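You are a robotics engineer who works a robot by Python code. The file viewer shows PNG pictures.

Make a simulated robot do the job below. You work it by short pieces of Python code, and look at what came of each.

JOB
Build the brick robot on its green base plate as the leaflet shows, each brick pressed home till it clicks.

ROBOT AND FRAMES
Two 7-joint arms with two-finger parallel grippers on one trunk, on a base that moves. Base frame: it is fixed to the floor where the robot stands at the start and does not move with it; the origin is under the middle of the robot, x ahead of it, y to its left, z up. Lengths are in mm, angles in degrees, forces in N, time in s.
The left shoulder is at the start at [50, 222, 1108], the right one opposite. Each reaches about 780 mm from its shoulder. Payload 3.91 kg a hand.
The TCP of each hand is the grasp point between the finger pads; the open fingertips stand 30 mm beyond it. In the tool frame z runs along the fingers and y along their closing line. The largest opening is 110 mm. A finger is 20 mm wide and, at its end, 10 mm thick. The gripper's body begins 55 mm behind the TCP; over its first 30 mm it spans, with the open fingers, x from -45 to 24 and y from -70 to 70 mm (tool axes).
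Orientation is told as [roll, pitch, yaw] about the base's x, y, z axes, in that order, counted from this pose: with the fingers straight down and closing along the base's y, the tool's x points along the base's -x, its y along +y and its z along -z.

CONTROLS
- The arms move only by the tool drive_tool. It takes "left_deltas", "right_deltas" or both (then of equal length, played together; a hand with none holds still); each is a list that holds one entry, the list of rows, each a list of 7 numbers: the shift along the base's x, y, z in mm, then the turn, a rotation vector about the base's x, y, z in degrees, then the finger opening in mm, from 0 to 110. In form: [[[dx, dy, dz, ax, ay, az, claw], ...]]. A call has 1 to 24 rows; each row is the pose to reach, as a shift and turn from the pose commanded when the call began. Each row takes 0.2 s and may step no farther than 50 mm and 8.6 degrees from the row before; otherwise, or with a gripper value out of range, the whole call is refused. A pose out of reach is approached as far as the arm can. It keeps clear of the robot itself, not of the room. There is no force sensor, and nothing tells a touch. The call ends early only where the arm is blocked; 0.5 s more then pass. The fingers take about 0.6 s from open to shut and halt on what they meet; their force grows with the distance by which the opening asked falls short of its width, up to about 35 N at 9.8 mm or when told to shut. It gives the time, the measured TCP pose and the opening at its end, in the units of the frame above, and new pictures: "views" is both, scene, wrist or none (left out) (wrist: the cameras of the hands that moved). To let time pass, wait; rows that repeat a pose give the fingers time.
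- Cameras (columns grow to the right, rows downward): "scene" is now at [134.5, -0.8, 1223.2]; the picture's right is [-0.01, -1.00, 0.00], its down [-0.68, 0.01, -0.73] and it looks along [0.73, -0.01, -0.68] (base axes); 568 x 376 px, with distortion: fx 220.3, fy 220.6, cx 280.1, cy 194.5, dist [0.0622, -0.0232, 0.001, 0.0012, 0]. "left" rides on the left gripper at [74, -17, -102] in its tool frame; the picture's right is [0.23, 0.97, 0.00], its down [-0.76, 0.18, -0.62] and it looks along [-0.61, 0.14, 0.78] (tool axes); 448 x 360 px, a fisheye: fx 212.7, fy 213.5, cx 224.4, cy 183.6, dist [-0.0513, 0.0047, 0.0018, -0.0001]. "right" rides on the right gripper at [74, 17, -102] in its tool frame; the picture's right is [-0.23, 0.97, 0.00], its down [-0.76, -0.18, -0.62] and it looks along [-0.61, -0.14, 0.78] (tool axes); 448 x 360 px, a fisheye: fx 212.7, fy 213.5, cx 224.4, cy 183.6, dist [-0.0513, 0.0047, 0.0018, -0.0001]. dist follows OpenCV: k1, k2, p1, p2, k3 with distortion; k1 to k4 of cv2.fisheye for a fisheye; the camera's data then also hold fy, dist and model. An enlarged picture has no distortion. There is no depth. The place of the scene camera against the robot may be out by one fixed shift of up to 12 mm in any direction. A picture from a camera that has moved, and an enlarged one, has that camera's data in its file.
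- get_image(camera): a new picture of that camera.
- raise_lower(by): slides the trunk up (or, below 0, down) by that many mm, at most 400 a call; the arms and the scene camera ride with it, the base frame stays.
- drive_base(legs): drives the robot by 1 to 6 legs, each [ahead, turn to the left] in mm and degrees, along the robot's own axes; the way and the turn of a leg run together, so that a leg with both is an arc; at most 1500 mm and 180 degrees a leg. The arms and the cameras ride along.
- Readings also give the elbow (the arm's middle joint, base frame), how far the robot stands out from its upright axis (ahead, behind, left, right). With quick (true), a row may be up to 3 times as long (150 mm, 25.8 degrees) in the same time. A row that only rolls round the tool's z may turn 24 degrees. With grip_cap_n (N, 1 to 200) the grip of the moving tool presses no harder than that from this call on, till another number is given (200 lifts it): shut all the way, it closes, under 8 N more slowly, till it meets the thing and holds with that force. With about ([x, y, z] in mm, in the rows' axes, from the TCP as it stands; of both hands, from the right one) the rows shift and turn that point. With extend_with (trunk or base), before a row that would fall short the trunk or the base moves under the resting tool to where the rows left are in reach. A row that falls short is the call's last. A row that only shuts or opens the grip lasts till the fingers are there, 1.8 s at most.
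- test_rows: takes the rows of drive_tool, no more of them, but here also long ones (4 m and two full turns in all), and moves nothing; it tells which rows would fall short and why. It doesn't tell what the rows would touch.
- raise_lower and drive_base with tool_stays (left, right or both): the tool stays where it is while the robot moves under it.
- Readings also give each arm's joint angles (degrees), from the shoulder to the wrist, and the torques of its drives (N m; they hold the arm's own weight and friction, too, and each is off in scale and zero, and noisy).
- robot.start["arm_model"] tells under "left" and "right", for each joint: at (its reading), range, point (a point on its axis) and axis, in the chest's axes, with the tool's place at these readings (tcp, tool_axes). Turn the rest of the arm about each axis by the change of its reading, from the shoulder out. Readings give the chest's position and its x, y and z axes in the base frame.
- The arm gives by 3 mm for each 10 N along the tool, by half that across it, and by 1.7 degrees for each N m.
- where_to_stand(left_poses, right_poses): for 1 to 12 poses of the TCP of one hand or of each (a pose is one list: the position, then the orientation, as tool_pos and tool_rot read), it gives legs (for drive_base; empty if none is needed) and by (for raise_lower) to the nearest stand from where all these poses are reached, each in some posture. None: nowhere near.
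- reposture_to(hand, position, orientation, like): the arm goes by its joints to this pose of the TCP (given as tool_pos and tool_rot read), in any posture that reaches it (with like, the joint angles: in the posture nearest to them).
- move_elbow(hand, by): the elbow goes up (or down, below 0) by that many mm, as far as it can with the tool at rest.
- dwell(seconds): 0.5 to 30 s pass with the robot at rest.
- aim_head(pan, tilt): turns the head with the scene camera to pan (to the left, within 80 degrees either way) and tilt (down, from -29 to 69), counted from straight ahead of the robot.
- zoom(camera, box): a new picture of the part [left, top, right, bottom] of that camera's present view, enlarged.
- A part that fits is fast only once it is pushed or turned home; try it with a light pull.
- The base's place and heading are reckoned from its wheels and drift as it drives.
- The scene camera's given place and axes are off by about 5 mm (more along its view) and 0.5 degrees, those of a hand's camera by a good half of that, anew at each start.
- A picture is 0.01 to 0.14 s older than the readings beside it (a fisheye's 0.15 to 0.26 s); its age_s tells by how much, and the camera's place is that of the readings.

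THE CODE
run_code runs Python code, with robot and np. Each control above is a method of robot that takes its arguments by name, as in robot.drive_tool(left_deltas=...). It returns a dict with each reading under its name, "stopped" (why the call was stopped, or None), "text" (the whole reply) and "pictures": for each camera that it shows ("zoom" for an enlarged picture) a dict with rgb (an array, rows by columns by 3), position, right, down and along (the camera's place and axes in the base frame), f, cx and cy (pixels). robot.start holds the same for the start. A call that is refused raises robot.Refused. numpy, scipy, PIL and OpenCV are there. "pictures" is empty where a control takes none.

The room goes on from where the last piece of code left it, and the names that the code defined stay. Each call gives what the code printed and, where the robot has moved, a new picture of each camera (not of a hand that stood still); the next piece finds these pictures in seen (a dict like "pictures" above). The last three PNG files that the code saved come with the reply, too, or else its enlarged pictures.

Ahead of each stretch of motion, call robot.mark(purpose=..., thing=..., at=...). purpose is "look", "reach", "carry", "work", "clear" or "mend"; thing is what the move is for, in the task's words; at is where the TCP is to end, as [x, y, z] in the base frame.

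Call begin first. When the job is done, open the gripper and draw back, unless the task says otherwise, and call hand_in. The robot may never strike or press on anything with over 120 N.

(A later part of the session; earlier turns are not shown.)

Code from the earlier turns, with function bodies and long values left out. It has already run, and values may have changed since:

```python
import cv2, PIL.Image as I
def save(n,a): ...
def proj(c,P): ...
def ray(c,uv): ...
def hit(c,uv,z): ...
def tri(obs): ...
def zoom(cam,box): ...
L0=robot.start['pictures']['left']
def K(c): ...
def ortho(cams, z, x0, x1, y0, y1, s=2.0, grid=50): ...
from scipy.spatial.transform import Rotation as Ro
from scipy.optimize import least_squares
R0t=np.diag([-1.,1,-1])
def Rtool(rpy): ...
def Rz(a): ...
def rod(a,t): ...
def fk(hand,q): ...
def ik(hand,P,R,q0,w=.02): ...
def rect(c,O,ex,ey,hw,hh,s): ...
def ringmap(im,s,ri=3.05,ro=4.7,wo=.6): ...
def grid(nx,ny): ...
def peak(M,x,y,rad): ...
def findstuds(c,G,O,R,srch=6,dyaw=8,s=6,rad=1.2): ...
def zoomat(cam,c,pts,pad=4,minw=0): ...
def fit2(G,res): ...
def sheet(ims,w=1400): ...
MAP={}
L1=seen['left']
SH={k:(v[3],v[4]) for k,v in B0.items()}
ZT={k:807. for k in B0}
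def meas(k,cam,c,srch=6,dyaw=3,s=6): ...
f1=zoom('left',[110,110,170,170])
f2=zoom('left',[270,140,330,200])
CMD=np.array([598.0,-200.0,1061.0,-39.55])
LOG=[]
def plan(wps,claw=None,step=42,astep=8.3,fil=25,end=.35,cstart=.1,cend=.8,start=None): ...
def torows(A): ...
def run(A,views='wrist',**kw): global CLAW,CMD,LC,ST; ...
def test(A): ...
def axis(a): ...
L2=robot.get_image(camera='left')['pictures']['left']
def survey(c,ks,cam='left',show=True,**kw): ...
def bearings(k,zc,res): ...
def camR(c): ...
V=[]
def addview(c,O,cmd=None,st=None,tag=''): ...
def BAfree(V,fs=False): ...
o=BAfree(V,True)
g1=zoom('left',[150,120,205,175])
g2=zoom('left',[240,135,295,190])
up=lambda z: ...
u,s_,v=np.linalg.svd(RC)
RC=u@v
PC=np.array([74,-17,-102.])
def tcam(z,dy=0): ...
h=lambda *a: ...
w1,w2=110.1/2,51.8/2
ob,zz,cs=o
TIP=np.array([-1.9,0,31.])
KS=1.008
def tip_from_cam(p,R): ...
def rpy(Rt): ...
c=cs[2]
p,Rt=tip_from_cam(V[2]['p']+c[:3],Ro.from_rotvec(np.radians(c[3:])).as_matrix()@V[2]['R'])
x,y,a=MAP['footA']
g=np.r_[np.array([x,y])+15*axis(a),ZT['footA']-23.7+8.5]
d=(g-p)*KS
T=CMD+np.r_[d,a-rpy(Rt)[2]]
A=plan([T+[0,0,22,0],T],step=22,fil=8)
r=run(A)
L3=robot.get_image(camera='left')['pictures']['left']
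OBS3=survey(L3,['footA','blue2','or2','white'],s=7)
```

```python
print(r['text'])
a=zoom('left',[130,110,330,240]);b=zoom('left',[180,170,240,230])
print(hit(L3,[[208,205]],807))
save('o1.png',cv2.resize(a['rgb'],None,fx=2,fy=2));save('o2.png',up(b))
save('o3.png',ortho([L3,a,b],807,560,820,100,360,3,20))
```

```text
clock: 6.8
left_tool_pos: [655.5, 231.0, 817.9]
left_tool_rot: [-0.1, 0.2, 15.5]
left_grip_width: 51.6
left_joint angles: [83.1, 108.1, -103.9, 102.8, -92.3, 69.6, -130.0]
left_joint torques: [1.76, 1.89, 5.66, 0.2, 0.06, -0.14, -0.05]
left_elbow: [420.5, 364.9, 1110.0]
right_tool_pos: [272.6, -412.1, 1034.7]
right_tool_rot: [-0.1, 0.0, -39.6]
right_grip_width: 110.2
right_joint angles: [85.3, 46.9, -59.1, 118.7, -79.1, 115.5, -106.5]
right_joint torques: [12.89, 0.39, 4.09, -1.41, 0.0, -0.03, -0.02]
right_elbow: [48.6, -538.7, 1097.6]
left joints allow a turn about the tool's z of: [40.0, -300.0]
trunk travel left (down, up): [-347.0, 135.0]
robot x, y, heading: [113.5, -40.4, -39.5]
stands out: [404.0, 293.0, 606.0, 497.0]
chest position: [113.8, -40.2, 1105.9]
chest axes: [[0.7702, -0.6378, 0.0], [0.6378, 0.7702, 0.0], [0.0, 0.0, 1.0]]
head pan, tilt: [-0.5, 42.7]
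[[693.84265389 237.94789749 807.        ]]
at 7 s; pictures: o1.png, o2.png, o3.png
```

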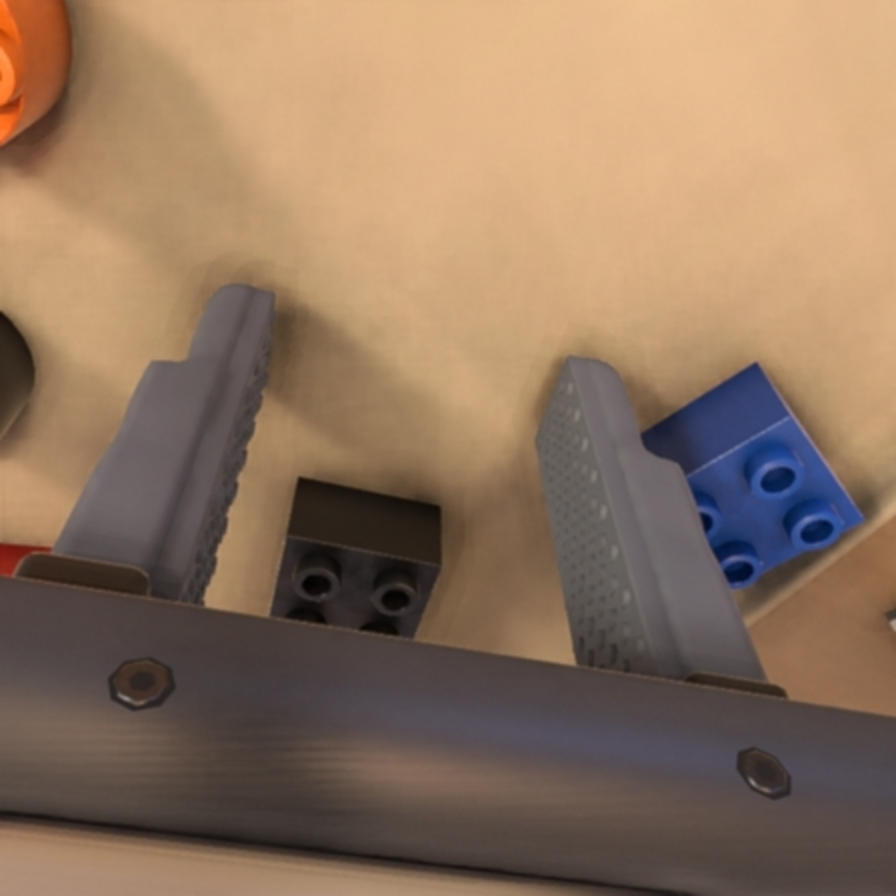

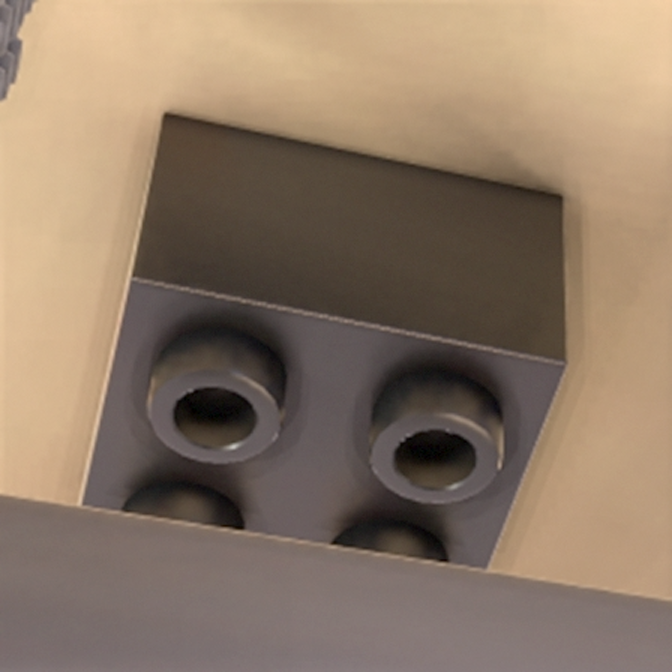

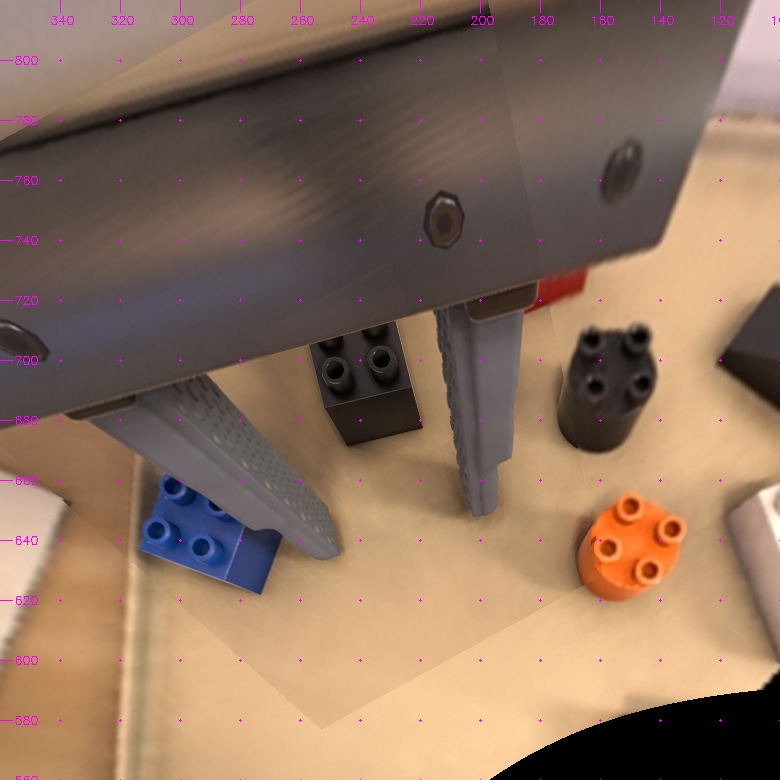

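```python
def pnp(c,obs,prior=(30,10),R0_=None):
    """camera pose in the map from known objects; obs: k->(G,d)"""
    Pw=np.concatenate([G@Rz(MAP[k][2]).T+[MAP[k][0],MAP[k][1],ZT[k]] for k,(G,d) in obs.items()]);D=np.concatenate([d for G,d in obs.values()])
    Rb=camR(c) if R0_ is None else R0_
    def f(x):
        R=Ro.from_rotvec(np.radians(x[3:])).as_matrix()@Rb;q=(Pw-c['position']-x[:3])@R;q/=np.linalg.norm(q,axis=1,keepdims=True)
        return np.r_[((q-D)/2e-4).ravel(),x[:3]/prior[0],x[3:]/prior[1]]
    s=least_squares(f,np.zeros(6),loss='soft_l1');x=s.x
    return c['position']+x[:3],Ro.from_rotvec(np.radians(x[3:])).as_matrix()@Rb,np.sqrt((s.fun**2).mean()),x
OBS3.pop('footA');OBS3.update(survey(L3,['blk2','wplate'],s=7,show=False))
p3,R3,e,x=pnp(L3,{k:bearings(k,*v) for k,v in OBS3.items()});print(e,x.round(2));tp,Rt=tip_from_cam(p3,R3);print(tp,rpy(Rt))
def recam(z,p,R): return dict(z,position=p,right=R[:,0],down=R[:,1],along=R[:,2])
G=np.array([[0,-8,0],[0,8,0.]]);res,im=findstuds(recam(b,p3,R3),G,np.array([697,240,ZT['footA']]),Rz(15),srch=4,dyaw=6,s=7);print(fit2(G,res));save('o1.png',im)
```

```text
blk2 4 [699.7 154.6] [0.4 0.9] -0.09 0.9832 0.042 z 805.0
wplate 8 [526.2 228. ] [2.5 0.1] 0.12 0.9902 0.094 z 793.0
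1.085358627343398 [-1.86  0.24  1.38 -0.28  0.02 -0.01]
[656.43731205 231.26392457 790.24368231] [-0.37644822  0.21398161 15.68380491]
(array([697.70429937, 240.73070164]), np.float64(13.924594806155897), np.float64(1.0005722922055684), np.float64(8.038873388460929e-14))
at 7 s; pictures: o1.png
```

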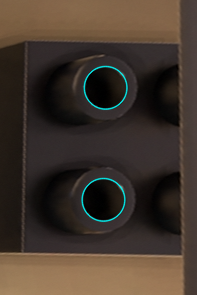

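```python
t,a,_,_=fit2(G,res);MAP['footA']=np.r_[t+8*axis(a),a]
g=np.r_[MAP['footA'][:2]+15*axis(a),ZT['footA']-23.7+8.5];T=CMD+np.r_[(g-tp)*KS,a-rpy(Rt)[2]]
robot.mark(purpose='mend',thing='first black slope brick (foot), which had shifted',at=T[:3].tolist())
A=plan([T],step=28);A=np.r_[A,[np.r_[T,20]]];print(A.round(1))
r=run(A)
L4=robot.get_image(camera='left')['pictures']['left']
a=zoom('left',[170,105,280,205])
```

```text
[[669.  233.5 819.7  15.2  52. ]
 [694.1 239.5 820.3  14.5  52. ]
 [711.7 243.6 820.8  14.   52. ]
 [720.5 245.7 821.   13.8  52. ]
 [720.5 245.7 821.   13.8  20. ]]
t 8.5 cmd [720.53 245.68 820.96  13.78] read-cmd [-1.  -2.  -1.9] [0.1, 0.1, 13.5] grip 30.9
at 9 s; pictures: scene, left, 151_zoom.png
```

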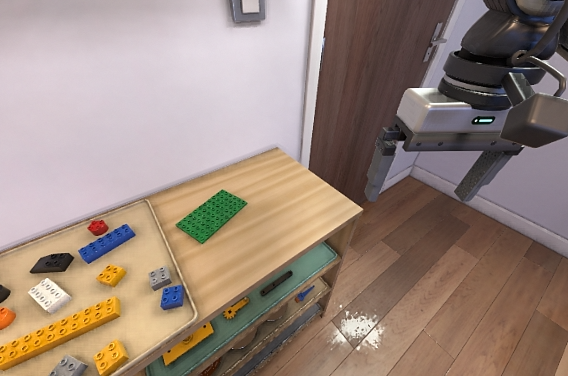

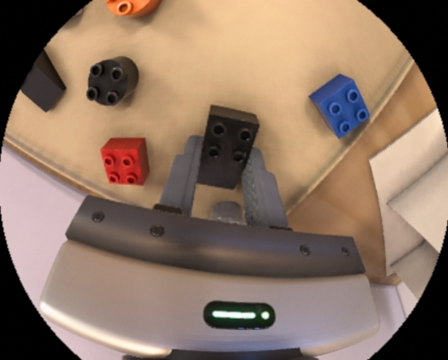

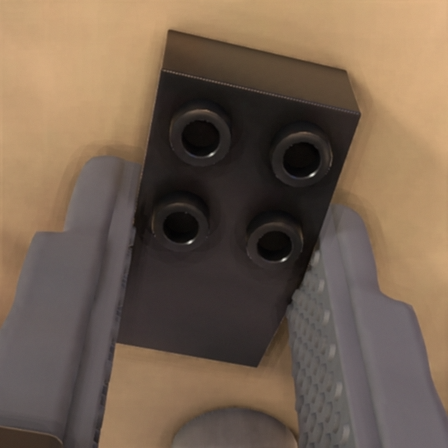

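```python
OBS4=survey(L4,['blue2','blk2','red'],s=7,show=False)
p4,R4,e,x=pnp(L4,{k:bearings(k,*v) for k,v in OBS4.items()});print(e,x.round(2));tp,Rt=tip_from_cam(p4,R4);print(tp,tp-CMD[:3],rpy(Rt))
# a frame that rides with the hand: origin at the fingertips' middle, axes as the base's at yaw 0 (x away from the camera, z up)
CAMH=dict(position=R0t@(PC-TIP)/KS,right=(R0t@RC)[:,0],down=(R0t@RC)[:,1],along=(R0t@RC)[:,2])
def pose6(G,D,p,R,O,Rg,tilt=3.):
    def f(x):
        q=(G@(Ro.from_rotvec(np.radians(x[3:])).as_matrix()@Rg).T+O+x[:3]-p)@R;q/=np.linalg.norm(q,axis=1,keepdims=True)
        return np.r_[((q-D)/2e-4).ravel(),x[3:5]/tilt]
    s=least_squares(f,np.zeros(6),loss='soft_l1');x=s.x;C=np.linalg.inv(s.jac.T@s.jac)
    return O+x[:3],Ro.from_rotvec(np.radians(x[3:])).as_matrix()@Rg,np.sqrt((s.fun**2).mean()),np.sqrt(np.diag(C))
def eul(R): return Ro.from_matrix(R).as_euler('xyz',degrees=True)
def held(k,O,a,c=None,srch=4,dyaw=4,tilt=3.):
    c=dict(LC if c is None else c,**CAMH);G=grid(*SH[k]);O=np.array(O,float)
    zc=dict(zoomat('left',c,(G+np.sign(G)*(6+srch))@Rz(a).T+O,pad=2),**CAMH)
    res,im=findstuds(zc,G,O,Rz(a),srch=srch,dyaw=dyaw,s=10,rad=.8)
    Gs,D=bearings(k,zc,res);Oh,Rh,e,sd=pose6(Gs,D,CAMH['position'],camR(CAMH),O,Rz(a),tilt)
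    print('held',k,len(res),Oh.round(2),eul(Rh).round(2),'e',round(e,2),'sd',sd.round(2))
    return Oh,Rh,im
Oh,Rh,im=held('footA',[-15,0,15.2],0);save('o1.png',im)
print('foot in map',tp+Rt@R0t@Oh,eul(Rt@R0t@Rh))
```

```text
blue2 4 [647.6 299.3] [1.2 1.1] -0.1 1.0102 0.02 z 808.1
blk2 4 [700.4 154.2] [1.1 0.5] -0.11 0.9998 0.022 z 806.9
red 4 [759.6 179.9] [1.3 0.4] -0.12 1.0023 0.017 z 807.2
0.4145389069695495 [-1.04  0.07 -0.26 -0.3   0.05  0.05]
[721.52760668 245.8660111  789.69192593] [  1.0018933    0.18204143 -31.27220853] [-0.27231315  0.1751559  13.60542122]
held footA 4 [-16.58  -0.34  17.41] [ 0.1  -0.08  0.27] e 0.24 sd [0.11 0.03 0.21 0.28 0.27 0.11]
foot in map [705.52029927 241.7277076  807.15518286] [-0.17176232  0.09553886 13.88065218]
at 9 s; pictures: o1.png
```

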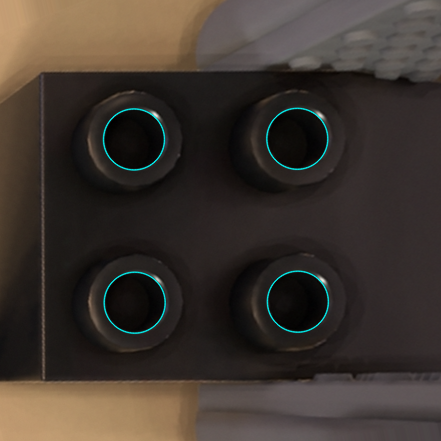

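```python
def plate_pt(u,v=0): 
    x,y,a=MAP['plate'];return np.array([x,y])+u*axis(a+90)+v*axis(a)
OFF=np.array([.5,0,-29.5])  # fingertips in the map minus the commanded TCP
def cmd_for(top,yawb,Oh,ah):
    yaw=yawb-ah;return np.r_[np.asarray(top)-Rz(yaw)@Oh-OFF,yaw]
print(MAP['plate'])
T=cmd_for(np.r_[plate_pt(32),ZT['plate']+19.2+19.5],MAP['plate'][2]+180,Oh,eul(Rh)[2])
A=plan([CMD+[-4,-8,55,20],T+[0,20,32,-14],T],astep=8.5,fil=30);print(len(A),A.round(0));t=test(A)
```

```text
[ 635.05899206 -247.74551244   15.65282789]
23 [[ 720.  244.  833.   18.   20.]
 [ 718.  240.  855.   26.   20.]
 [ 715.  229.  870.   35.   20.]
 [ 710.  209.  876.   43.   20.]
 [ 704.  184.  875.   52.   20.]
 [ 698.  159.  875.   60.   20.]
 [ 691.  134.  875.   69.   20.]
 [ 685.  109.  875.   77.   20.]
 [ 679.   84.  875.   85.   20.]
 [ 673.   59.  874.   94.   20.]
 [ 667.   34.  874.  102.   20.]
 [ 661.    9.  874.  111.   20.]
 [ 655.  -16.  874.  119.   20.]
 [ 649.  -41.  873.  128.   20.]
 [ 643.  -66.  873.  136.   20.]
 [ 637.  -92.  873.  144.   20.]
 [ 631. -117.  873.  153.   20.]
 [ 625. -142.  873.  161.   20.]
 [ 618. -167.  872.  170.   20.]
 [ 613. -191.  870.  178.   20.]
 [ 610. -209.  860.  187.   20.]
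 [ 610. -217.  847.  192.   20.]
 [ 610. -222.  840.  195.   20.]]
every row is in reach
at 9 s; pictures: scene
```

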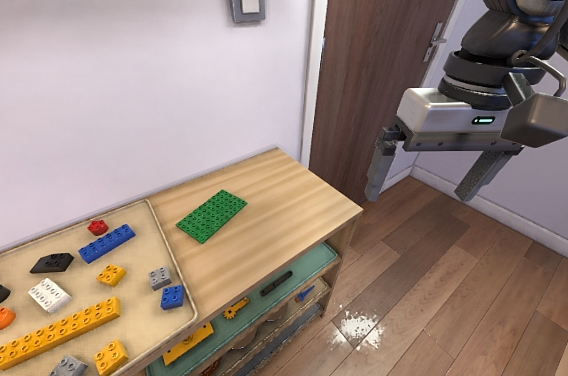

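```python
robot.mark(purpose='carry',thing='first black slope brick (foot) onto the green plate',at=(T[:3]-[0,0,19.5]).tolist())
r=run(A);print(r['left_joint angles'],r['left_joint torques'])
L5=robot.get_image(camera='left')['pictures']['left']
Oh,Rh,im=held('footA',Oh,0,L5)
OBS5=survey(L5,['plate'],s=7,srch=6,dyaw=2)
p5,R5,e,x=pnp(L5,{k:bearings(k,*v) for k,v in OBS5.items()});print(e,x.round(2));tp,Rt=tip_from_cam(p5,R5);print(tp,tp-CMD[:3],rpy(Rt))
print('foot in map',tp+Rt@R0t@Oh,eul(Rt@R0t@Rh),'target',plate_pt(32))
```

```text
t 13.6 cmd [ 610.02 -221.66  840.02  195.38] read-cmd [-1.3  1.1  0.4] [0.0, 0.0, -164.7] grip 30.9
[85.6, 36.4, -97.0, 86.4, -92.9, 80.2, 105.4] [16.96, 0.72, 6.02, 0.72, -0.09, -0.07, -0.01]
held footA 4 [-16.75  -0.29  17.64] [0.37 0.2  0.45] e 0.6 sd [0.11 0.04 0.21 0.38 0.36 0.11]
plate 47 [ 631.6 -248.3] [-3.5 -0.6] 0.33 0.994 0.165 z 788.3
1.6917689204714037 [ 4.73 -0.3   1.43  0.35  0.16 -0.43]
[ 612.97418844 -219.18947781  812.25281833] [  2.95014108   2.46817047 -27.7703218 ] [-3.24184508e-01 -1.21489857e-01 -1.65037281e+02]
foot in map [ 629.14348084 -214.67412678  829.85943905] [ 3.99516127e-02  7.81591934e-02 -1.64589261e+02] target [ 626.42514368 -216.93225779]
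at 14 s; pictures: scene, left, o1.png
```

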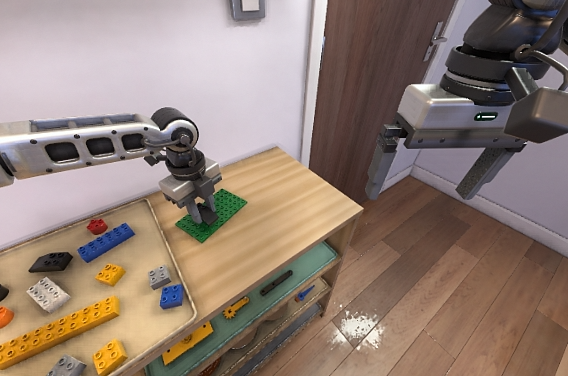

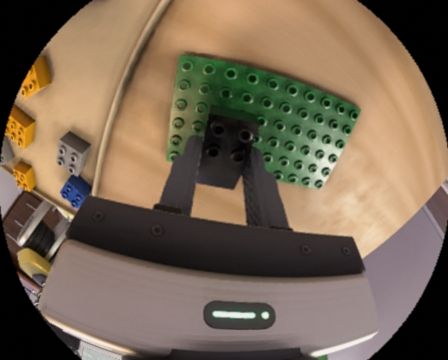

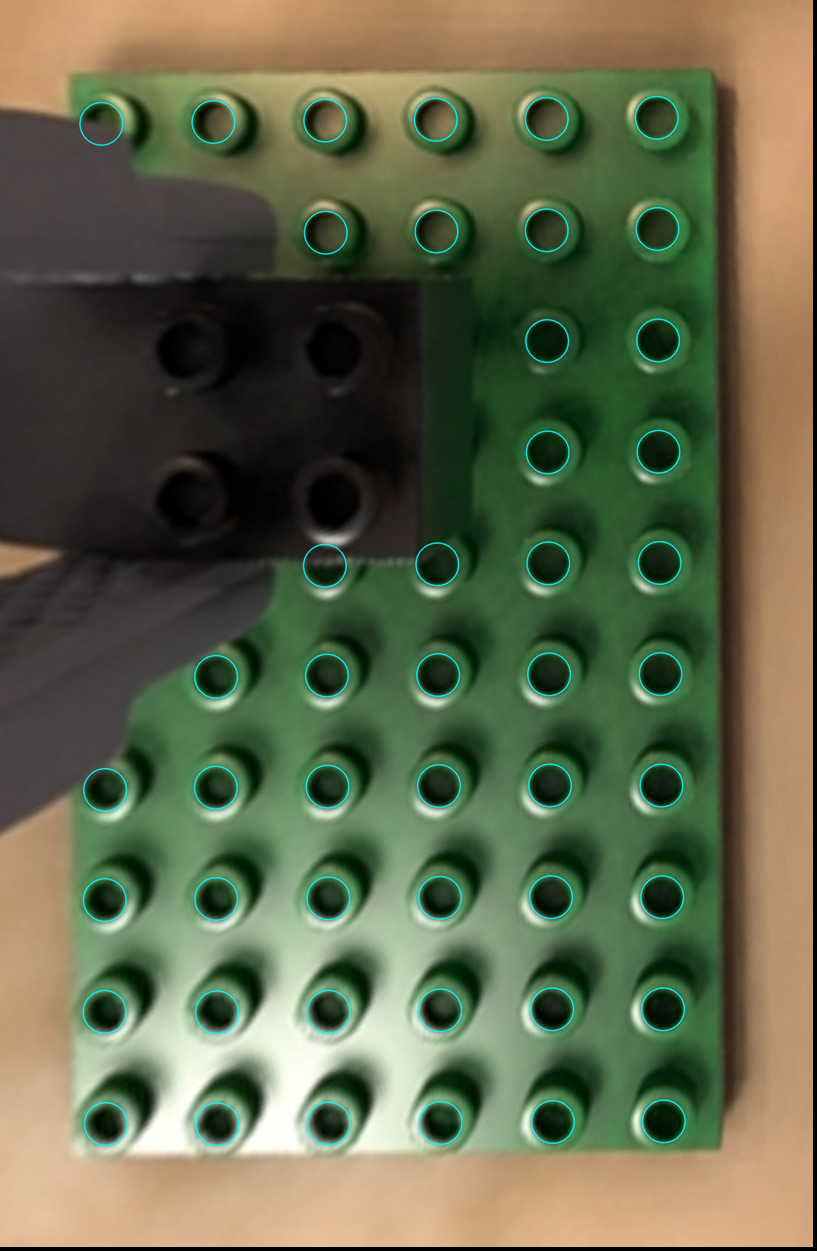

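```python
def obs_tiles(k,c,srch=3,s=8,maxn=4,sel=None,cam='left'):
    """studs of a placed thing, in tiles; c is the best guess of the camera"""
    G=grid(*SH[k]);nx,ny=SH[k];x,y,a=MAP[k];O=np.array([x,y,ZT[k]]);Gs=[];Ds=[];ims=[]
    ij=np.array([[i,j] for i in range(nx) for j in range(ny)])
    for ia in np.array_split(np.arange(nx),int(np.ceil(nx/maxn))):
      for ja in np.array_split(np.arange(ny),int(np.ceil(ny/maxn))):
        m=np.isin(ij[:,0],ia)&np.isin(ij[:,1],ja)
        if sel is not None: m&=sel(G)
        if m.sum()<2: continue
        g=G[m];c0=g.mean(0);gl=g-c0;Oc=O+Rz(a)@c0
        cor=np.concatenate([gl+[sx*(6+srch),sy*(6+srch),0] for sx in(-1,1) for sy in(-1,1)])@Rz(a).T+Oc
        try: zc=zoomat(cam,c,cor,pad=2)
        except Exception: continue
        zc=dict(zc,**{n:c[n] for n in('position','right','down','along')})
        res,im=findstuds(zc,gl,Oc,Rz(a),srch=srch,dyaw=1.5,s=s,rad=.8);ims.append(im)
        if not res: continue
        d=(np.array([r[1] for r in res])-zc['position'])@np.linalg.inv(np.stack([zc['right'],zc['down'],zc['along']],1))
        d=(np.array([r[1] for r in res])-zc['position'])@camR(zc)
        Gs.append(g[[r[0] for r in res]]);Ds.append(d/np.linalg.norm(d,axis=1,keepdims=True))
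    return (np.concatenate(Gs),np.concatenate(Ds),ims) if Gs else None
def resid(p,R,k,G,D):
    q=(G@Rz(MAP[k][2]).T+[MAP[k][0],MAP[k][1],ZT[k]]-p)@R;n=np.linalg.norm(q,axis=1);return np.linalg.norm(q/n[:,None]-D,axis=1)*n
def rpnp(c,obs,**kw):
    for thr in (.6,.25,.15):
        p,R,e,x=pnp(c,obs,**kw);o2={}
        for k,(G,D) in obs.items():
            m=resid(p,R,k,G,D)<thr
            if m.any(): o2[k]=(G[m],D[m])
        obs=o2
    p,R,e,x=pnp(c,obs,**kw);return p,R,e,obs
def guess(c):
    # the camera as it should be: last vision fix carried on by the commanded move
    cm,p,R=LAST;Rd=Rz(CMD[3]-cm[3]);return recam(c,CMD[:3]+Rd@(p-cm[:3]),Rd@R)
LAST=(CMD.copy(),p5,R5)
def fix(refs,c=None,srch=4,show=True,sel=None,prior=(30,10)):
    global LAST,LC,FIX,IMS
    LC=robot.get_image(camera='left')['pictures']['left'];g=guess(LC) if c is None else c;obs={};IMS=[]
    for k in refs:
        o=obs_tiles(k,g,srch=srch,sel=(sel or {}).get(k))
        if o: obs[k]=o[:2];IMS+=o[2]
    p,R,e,obs=rpnp(g,obs,prior=prior);LAST=(CMD.copy(),p,R);tp,Rt=tip_from_cam(p,R);FIX=(tp,Rt,obs)
    print('fix',{k:len(v[0]) for k,v in obs.items()},'e',round(e,2),'tip-cmd',(tp-CMD[:3]).round(2),'rpy',((rpy(Rt)-[0,0,CMD[3]]+180)%360-180).round(2))
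    VV.append((CMD.copy(),p,R,LC['position'].copy(),camR(LC)))
    return tp,Rt
VV=[]
wrap=lambda a:(a+180)%360-180
def error(tp,Rt,Oh,Rh,top,yawb):
    b=tp+Rt@R0t@Oh;e=eul(Rt@R0t@Rh);err=np.r_[b-top,wrap(e[2]-yawb)];print('brick - seat',err.round(2),'tilt',e[:2].round(2));return err
top=np.r_[plate_pt(32),ZT['plate']+19.2];yb=MAP['plate'][2]+180
tp,Rt=fix(['plate']);err=error(tp,Rt,Oh,Rh,top,yb)
def corrected(err,Oh,dz):
    T=CMD-np.r_[err[:3]*KS,err[3]]+[0,0,dz,0];T[:3]+=(Rz(CMD[3])-Rz(T[3]))@Oh;return T
T=corrected(err,Oh,6.8);A=plan([T],step=14);print(A.round(1))
r=run(A);print(r['left_joint torques'])
tp,Rt=fix(['plate']);Oh,Rh,im=held('footA',Oh,0);err=error(tp,Rt,Oh,Rh,top,yb);save('o1.png',sheet(IMS+[im],1500))
```

```text
fix {'plate': 47} e 0.7 tip-cmd [  2.87   2.53 -28.21] rpy [-0.24  0.02 -0.43]
brick - seat [ 2.59  2.33 21.02 -0.25] tilt [0.12 0.22]
[[ 609.2 -222.4  835.4  195.5   20. ]
 [ 608.  -223.5  828.9  195.6   20. ]
 [ 607.4 -224.1  825.6  195.6   20. ]]
t 14.7 cmd [ 607.43 -224.08  825.63  195.63] read-cmd [0.7 0.8 0.9] [0.0, -0.2, -164.2] grip 30.9
[16.99, 0.62, 5.67, 0.79, -0.05, -0.17, 0.04]
fix {'plate': 47} e 0.79 tip-cmd [  3.08   0.9  -29.33] rpy [-0.19 -0.11  0.09]
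held footA 4 [-16.71  -0.22  17.69] [ 0.43 -0.21  0.36] e 0.68 sd [0.14 0.05 0.28 0.4  0.35 0.16]
brick - seat [ 0.17 -1.55  5.53  0.43] tilt [ 0.23 -0.32]
at 15 s; pictures: scene, left, o1.png
```

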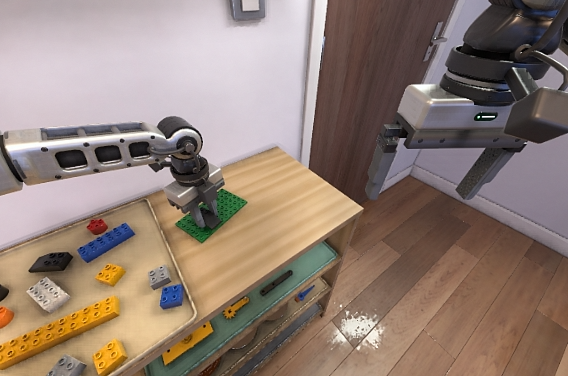

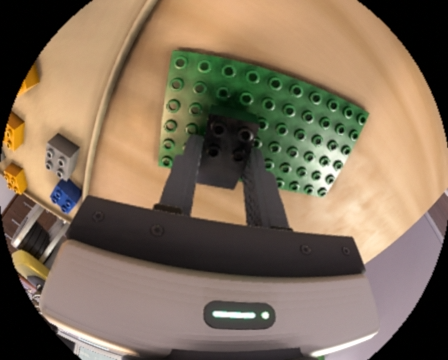

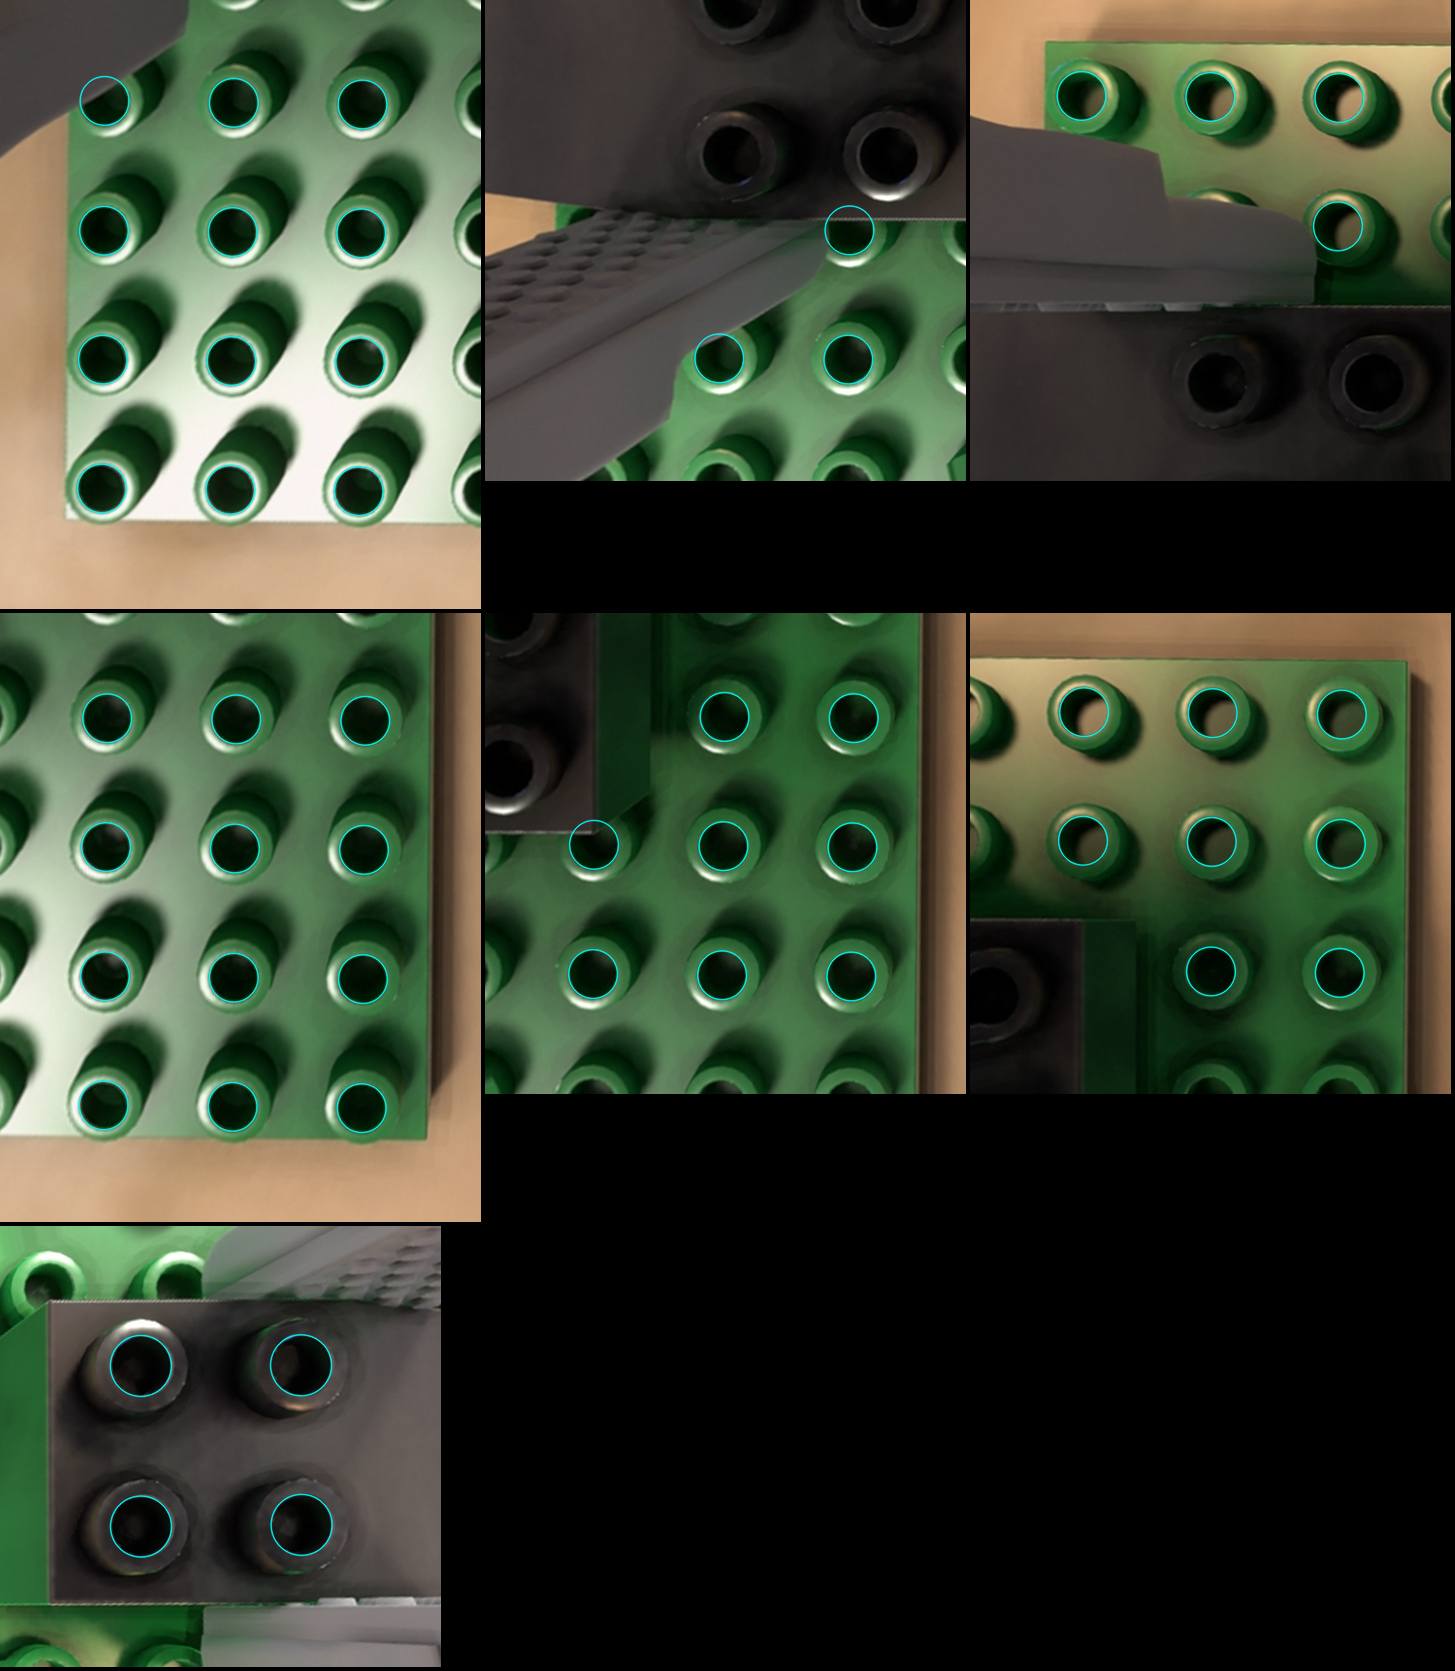

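```python
T=corrected(err,Oh,5.5);T2=T-[0,0,5,0]
r=run([np.r_[T,20],np.r_[(T+T2)/2,20],np.r_[T2,20]]);print(r['left_joint torques'])
tp,Rt=fix(['plate']);Oh2,Rh2,im=held('footA',Oh,0);err=error(tp,Rt,Oh2,Rh2,top,yb);save('o1.png',im)
```

```text
t 15.6 cmd [ 607.23 -222.39  820.56  195.2 ] read-cmd [-0.7  0.5  3.3] [0.1, 0.0, -164.7] grip 30.9
[12.54, -0.53, 3.95, -0.37, -0.28, -0.82, -0.04]
fix {'plate': 44} e 1.11 tip-cmd [  3.28   0.92 -26.43] rpy [-0.17 -0.09  0.19]
held footA 4 [-16.76  -0.22  17.77] [0.51 0.04 0.48] e 0.53 sd [0.1  0.03 0.19 0.35 0.34 0.1 ]
brick - seat [0.22 0.09 3.44 0.22] tilt [ 0.34 -0.05]
at 16 s; pictures: scene, o1.png
```

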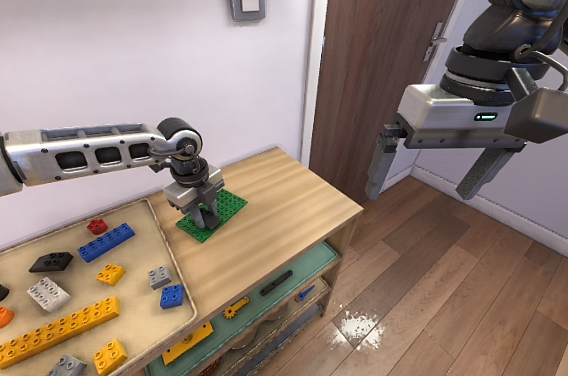

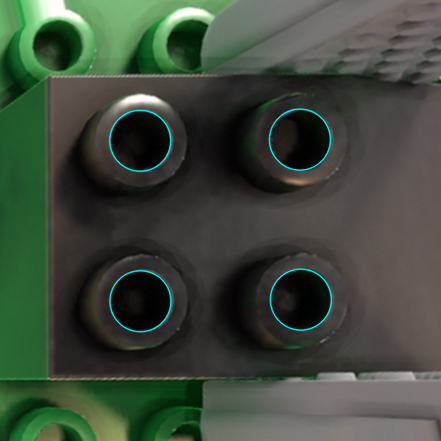

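```python
def force(r,r0):
    q=np.array(r['left_joint angles']);p,R,_=fk('left',q);J=np.zeros((3,7))
    for i in range(7):
        d=q.copy();d[i]+=.01;J[:,i]=(fk('left',d)[0]-p)/np.radians(.01)/1000
    dt=np.array(r['left_joint torques'])-np.array(r0['left_joint torques'])
    return (np.array(r['chest axes']).T@np.linalg.lstsq(J.T,-dt,rcond=None)[0]).round(1)
rfree=LOG[-2][1];print(force(r,rfree))
robot.mark(purpose='work',thing='press the first foot home',at=(CMD[:3]-[0,0,7]).tolist())
T=CMD.copy();r=run([np.r_[T-[0,0,dz,0],20] for dz in (3.5,7)]);print(force(r,rfree))
tp,Rt=fix(['plate']);Oh2,Rh2,im=held('footA',Oh,0);err=error(tp,Rt,Oh2,Rh2,top,yb);save('o1.png',im)
```

```text
[-2.3  5.8 12.6]
t 16.4 cmd [ 607.23 -222.39  813.56  195.2 ] read-cmd [-0.7  0.5  9.8] [0.1, 0.1, -164.7] grip 30.9
[-3.2 10.6 24.8]
fix {'plate': 10} e 1.36 tip-cmd [  3.21   0.94 -19.9 ] rpy [-0.02  0.24  0.31]
held footA 4 [-16.74  -0.25  17.76] [ 0.43 -0.05  0.36] e 0.48 sd [0.12 0.04 0.23 0.34 0.32 0.12]
brick - seat [0.02 0.17 3.06 0.21] tilt [0.4 0.2]
at 16 s; pictures: scene, o1.png
```

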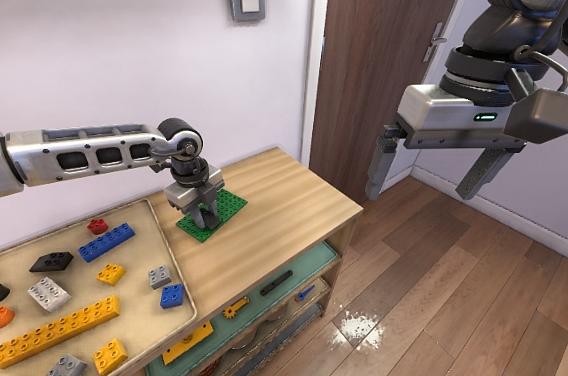

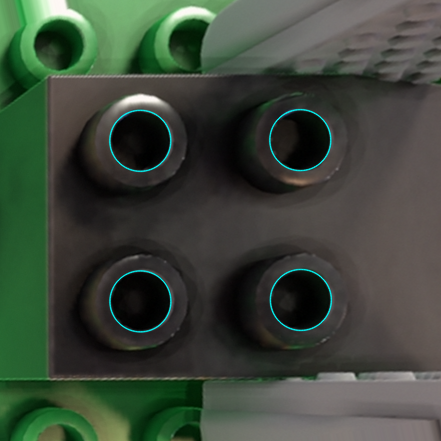

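```python
def guess(c):
    # the camera as it should be: the reported place with the last vision fix's correction, in the camera's own frame
    _,p,R,pr,Rr=VV[-1];Rn=camR(c);dR=Rr.T@R;dp=Rr.T@(p-pr);return recam(c,c['position']+Rn@dp,Rn@dR)
T=CMD.copy();r=run([np.r_[T-[0,0,dz,0],20] for dz in (3,6)]);print(force(r,rfree))
tp,Rt=fix(['plate']);Oh2,Rh2,im=held('footA',Oh,0);err=error(tp,Rt,Oh2,Rh2,top,yb)
zs=zoom('scene',[180,185,240,245])
```

```text
t 17.0 cmd [ 607.23 -222.39  807.56  195.2 ] read-cmd [-1.  -0.6 12.6] [0.1, 0.1, -164.7] grip 30.9
[-4.6 13.6 34. ]
fix {'plate': 45} e 0.84 tip-cmd [  3.28   0.86 -16.74] rpy [-0.17  0.05  0.2 ]
held footA 4 [-16.74  -0.24  17.8 ] [0.41 0.04 0.39] e 0.45 sd [0.1  0.03 0.2  0.33 0.32 0.1 ]
brick - seat [0.16 0.03 0.19 0.13] tilt [0.25 0.09]
at 17 s; pictures: scene, 208_zoom.png, 209_zoom.png, 210_zoom.png
```

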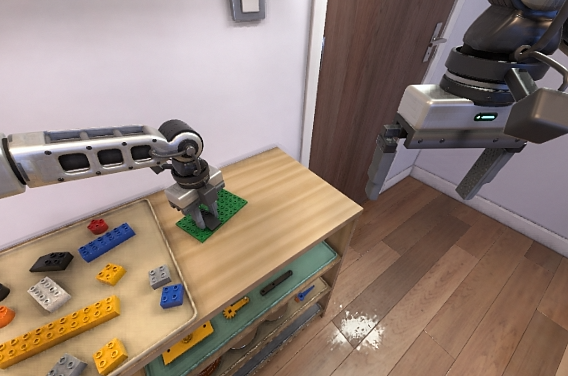

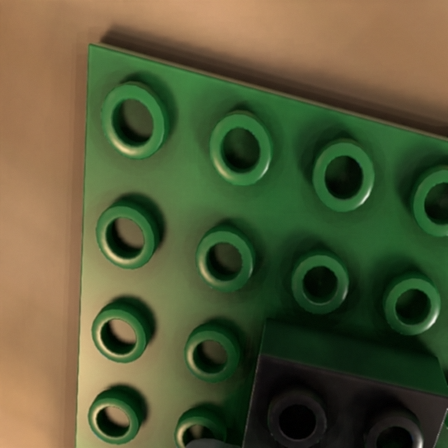

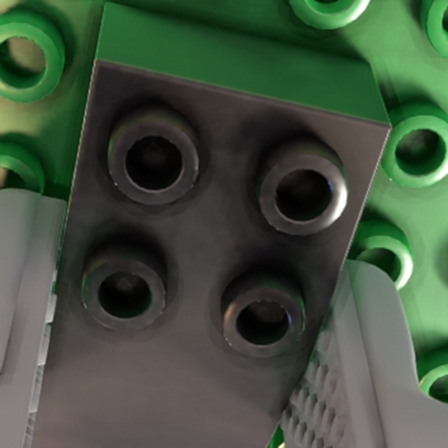

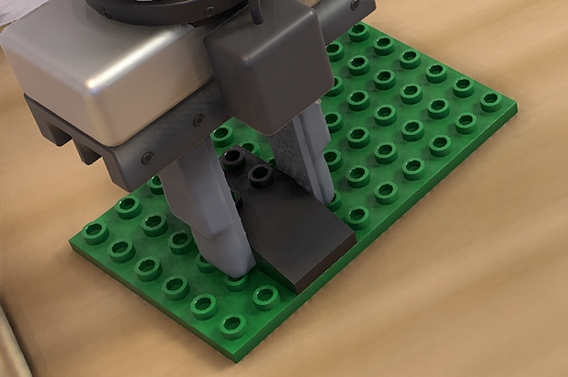

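```python
robot.mark(purpose='work',thing='light pull on the first foot',at=(CMD[:3]+[0,0,14.6]).tolist())
T=CMD.copy();r=run([np.r_[T+[0,0,dz,0],20] for dz in (9,14.6)]);print(force(r,rfree))
tp,Rt=fix(['plate']);Oh2,Rh2,im=held('footA',Oh,0);err=error(tp,Rt,Oh2,Rh2,top,yb)
zs2=zoom('scene',[180,185,240,245])
def plate_scene():
    c=robot.get_image(camera='scene')['pictures']['scene'];o=obs_tiles('plate',dict(c,position=c['position']+[0,0,-8.5]),srch=5,s=5,maxn=6,cam='scene')
    c=dict(c,position=c['position']+[0,0,-8.5]);p,R,e,ob=rpnp(c,{'plate':o[:2]},prior=(30,10));return p,R,ob
d=np.abs(zs2['rgb'].astype(int)-zs['rgb']).sum(2);save('o1.png',sheet([zs['rgb'],zs2['rgb'],np.dstack([np.clip(d*2,0,255)]*3)],1200))
```

```text
t 17.8 cmd [ 607.23 -222.39  822.16  195.2 ] read-cmd [-0.5 -0.6 -0.1] [0.0, -0.1, -164.7] grip 30.9
[-0.7  1.3 -0.7]
fix {'plate': 46} e 0.82 tip-cmd [  3.28   0.9  -31.35] rpy [-0.13  0.03  0.2 ]
held footA 4 [-16.75  -0.23  17.82] [0.49 0.13 0.42] e 0.53 sd [0.11 0.04 0.21 0.35 0.34 0.11]
brick - seat [0.18 0.07 0.2  0.16] tilt [0.37 0.16]
at 18 s; pictures: scene, o1.png
```

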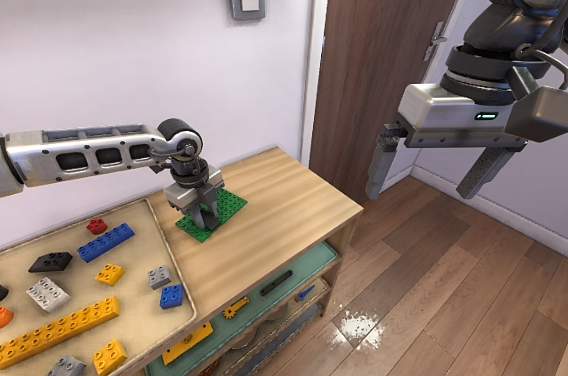

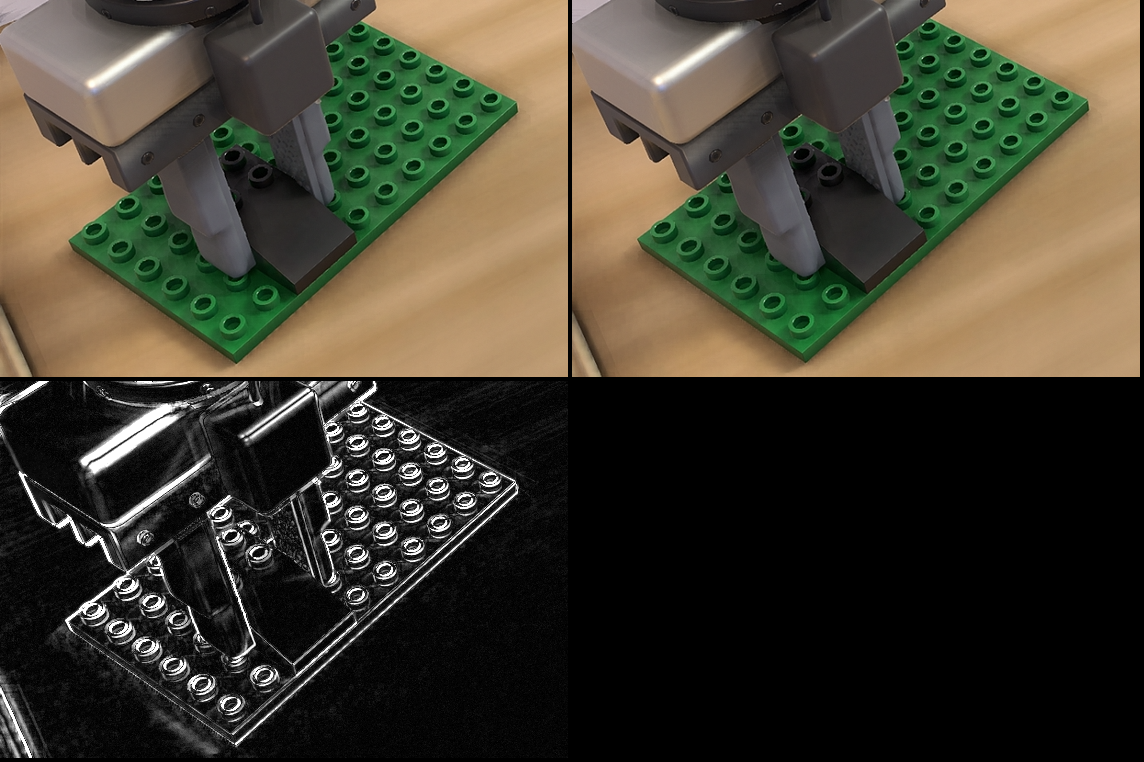

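```python
PLACED={'footA':(32,1)};LEV={'footA':1}
def off(yaw): # fingertips in the map minus commanded TCP, by yaw
    return np.array([1.8,.8,-29.5])+Rz(yaw)@np.array([-1.4,-.3,0])
def cmd_for(top,yawb,Oh,ah):
    yaw=yawb-ah;return np.r_[np.asarray(top)-Rz(yaw)@Oh-off(yaw),yaw]
def hover_pick(k,yaw,gx=0,h=42):
    x,y,a=MAP[k];return cmd_for([x,y,ZT[k]],yaw,np.array([-gx,0,-(h-17.)]),0)
robot.mark(purpose='clear',thing='first foot',at=(CMD[:3]+[0,0,40]).tolist())
T=CMD-[0,0,1.8,0];run([np.r_[T,20],np.r_[T,46]],views='none')
H=hover_pick('footB',MAP['footB'][2],15)
A=plan([CMD+[0,0,48,0],H+[-8,-30,14,12],H],claw=50,fil=25,astep=8.5);print(len(A),A[:4].round(0),A[-4:].round(0))
robot.mark(purpose='reach',thing='second black slope brick (foot)',at=(H[:3]-[0,0,40]).tolist())
r=run(A)
def seeb(k,O,a,srch=6,dyaw=4):
    global LC
    LC=robot.get_image(camera='left')['pictures']['left']
    Oh,Rh,im=held(k,O,a,srch=srch,dyaw=dyaw,tilt=.4);return Oh,eul(Rh)[2],im
Ob,ab,im=seeb('footB',[-15,0,-25],0);save('o1.png',im)
```

```text
t 19.1 cmd [ 607.23 -222.39  820.36  195.2 ] read-cmd [-0.2 -0.2 -0.2] [0.0, 0.0, -164.7] grip 45.6
19 [[ 607. -222.  841.  195.   46.]
 [ 612. -210.  867.  189.   46.]
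 [ 618. -192.  869.  180.   46.]
 [ 625. -175.  870.  172.   47.]] [[701.  30. 875.  71.  50.]
 [707.  49. 871.  62.  50.]
 [711.  63. 865.  57.  50.]
 [713.  71. 861.  54.  50.]]
t 23.9 cmd [712.57  70.52 861.45  53.63] read-cmd [-0.5  1.9  0.4] [0.1, 0.0, 53.5] grip 49.7
held footB 4 [-16.41  -0.55 -23.27] [0.05 0.28 0.21] e 0.26 sd [0.11 0.04 0.3  0.3  0.35 0.11]
at 24 s; pictures: scene, left, o1.png
```

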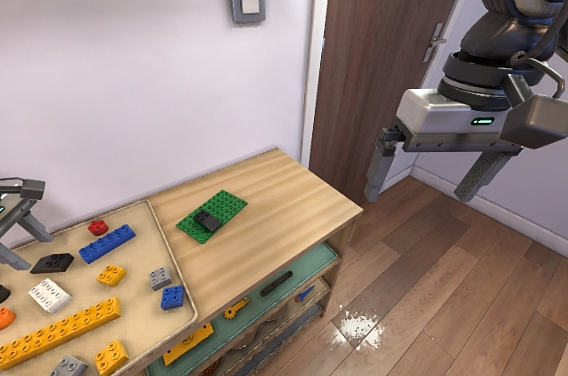

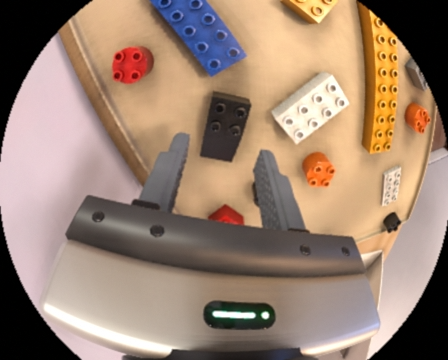

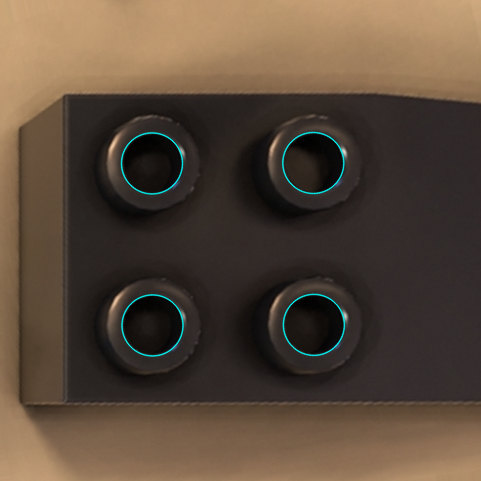

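```python
def descend(k,Ob,ab,want,aw=0,width=32,tol=(2.5,3.5,2.2)):
    want=np.array(want,float);dyaw=ab-aw-.3;yaw=CMD[3]+dyaw
    T=np.r_[CMD[:3]+(Rz(CMD[3])@Ob-Rz(yaw)@want)*KS,yaw];dz=CMD[2]-T[2]
    run(plan([T+[0,0,dz*.55,0],T],step=22,fil=8))
    O2,a2,im=seeb(k,want,aw,srch=4)
    if (np.abs(O2-want)>tol).any() or abs(a2-aw)>3: save('o1.png',im);raise RuntimeError('not between the fingers as planned')
    run([np.r_[CMD,width-12]])
    Oh,Rh,im=held(k,[O2[0],-.3,O2[2]],aw,robot.get_image(camera='left')['pictures']['left'],tilt=1.)
    return Oh,Rh,im
Oh,Rh,im=descend('footB',Ob,ab,[-16,-.3,16.3]);save('o1.png',im)
```

```text
t 25.2 cmd [712.55  70.02 821.56  53.54] read-cmd [-2.4  0.5  0. ] [0.1, 0.1, 53.5] grip 49.7
held footB 4 [-15.79  -0.33  15.3 ] [-0.04  0.16  0.14] e 0.42 sd [0.12 0.04 0.24 0.25 0.26 0.11]
t 25.7 cmd [712.55  70.02 821.56  53.54] read-cmd [-2.3  0.4 -0.1] [0.1, 0.0, 53.5] grip 30.3
held footB 4 [-15.72  -0.41  16.13] [ 0.11  0.03 -0.31] e 0.35 sd [0.12 0.04 0.23 0.29 0.28 0.12]
at 26 s; pictures: scene, left, o1.png
```

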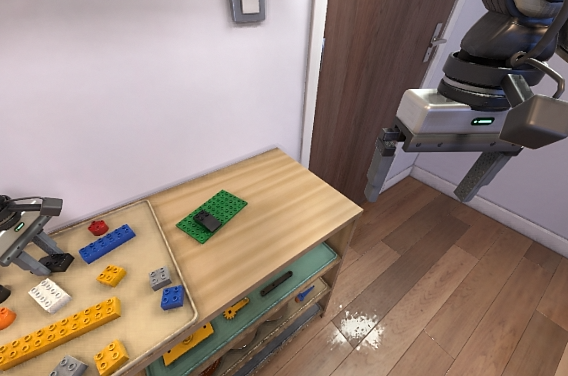

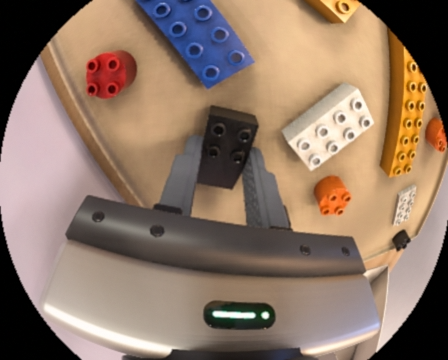

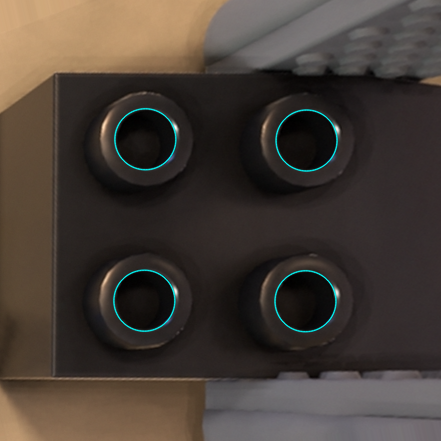

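```python
BH=19.2
def seat(u,lev): return np.r_[plate_pt(u),ZT['plate']+BH*lev]
def register(k,u,lev,turn=0):
    MAP[k]=np.r_[plate_pt(u),MAP['plate'][2]+turn];ZT[k]=ZT['plate']+BH*lev
register('footA',32,1)
PSH=np.zeros(3)
def carry(k,Oh,Rh,top,yawb,via,hov=9.,name=None,lift=52,fil=30):
    T=cmd_for(top+[0,0,hov],yawb,Oh,eul(Rh)[2]);T[:3]+=PSH;s=np.sign(T[3]-CMD[3]);tot=abs(T[3]-CMD[3])
    W=[CMD+[0,0,lift,s*min(8,tot*.08)]]+[np.array(w) for w in via(T)]+[T]
    A=plan(W,astep=8.5,fil=fil);robot.mark(purpose='carry',thing=name or k,at=(T[:3]-[0,0,hov]).tolist());print(len(A),'rows');return A
def look(k,Oh,refs,top,yb,aw=0,**kw):
    tp,Rt=fix(refs,**kw);O2,R2,im=held(k,Oh,aw,tilt=1.);err=error(tp,Rt,O2,R2,top,yb);save('o1.png',cv2.resize(sheet(IMS+[im],2000),None,fx=.6,fy=.6,interpolation=cv2.INTER_AREA));return O2,R2,err
top=seat(-32,1);yb=MAP['plate'][2]+180
A=carry('footB',Oh,Rh,top,yb,lambda T:[T+[0,8,42,-8]],name='second black slope brick (foot) onto the plate');print(A[-6:].round(0))
rfree=run(A)
Oh,Rh,err=look('footB',Oh,['plate','footA'],top,yb)
```

```text
19 rows
[[ 643. -208.  873.  163.   20.]
 [ 637. -231.  873.  171.   20.]
 [ 632. -253.  873.  179.   20.]
 [ 627. -273.  865.  188.   20.]
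 [ 626. -282.  845.  193.   20.]
 [ 626. -285.  831.  196.   20.]]
t 30.0 cmd [ 625.63 -284.75  830.8   195.97] read-cmd [ 0.2  0.6 -1.2] [0.1, 0.1, -164.3] grip 30.3
fix {'plate': 39, 'footA': 2} e 1.21 tip-cmd [  4.13   1.1  -29.66] rpy [-0.46  0.01 -0.1 ]
held footB 4 [-15.63  -0.11  15.95] [ 0.33 -0.25 -0.24] e 0.65 sd [0.15 0.05 0.29 0.37 0.32 0.16]
brick - seat [ 1.1  -0.84  8.67 -0.03] tilt [-0.12 -0.24]
at 30 s; pictures: scene, left, o1.png
```

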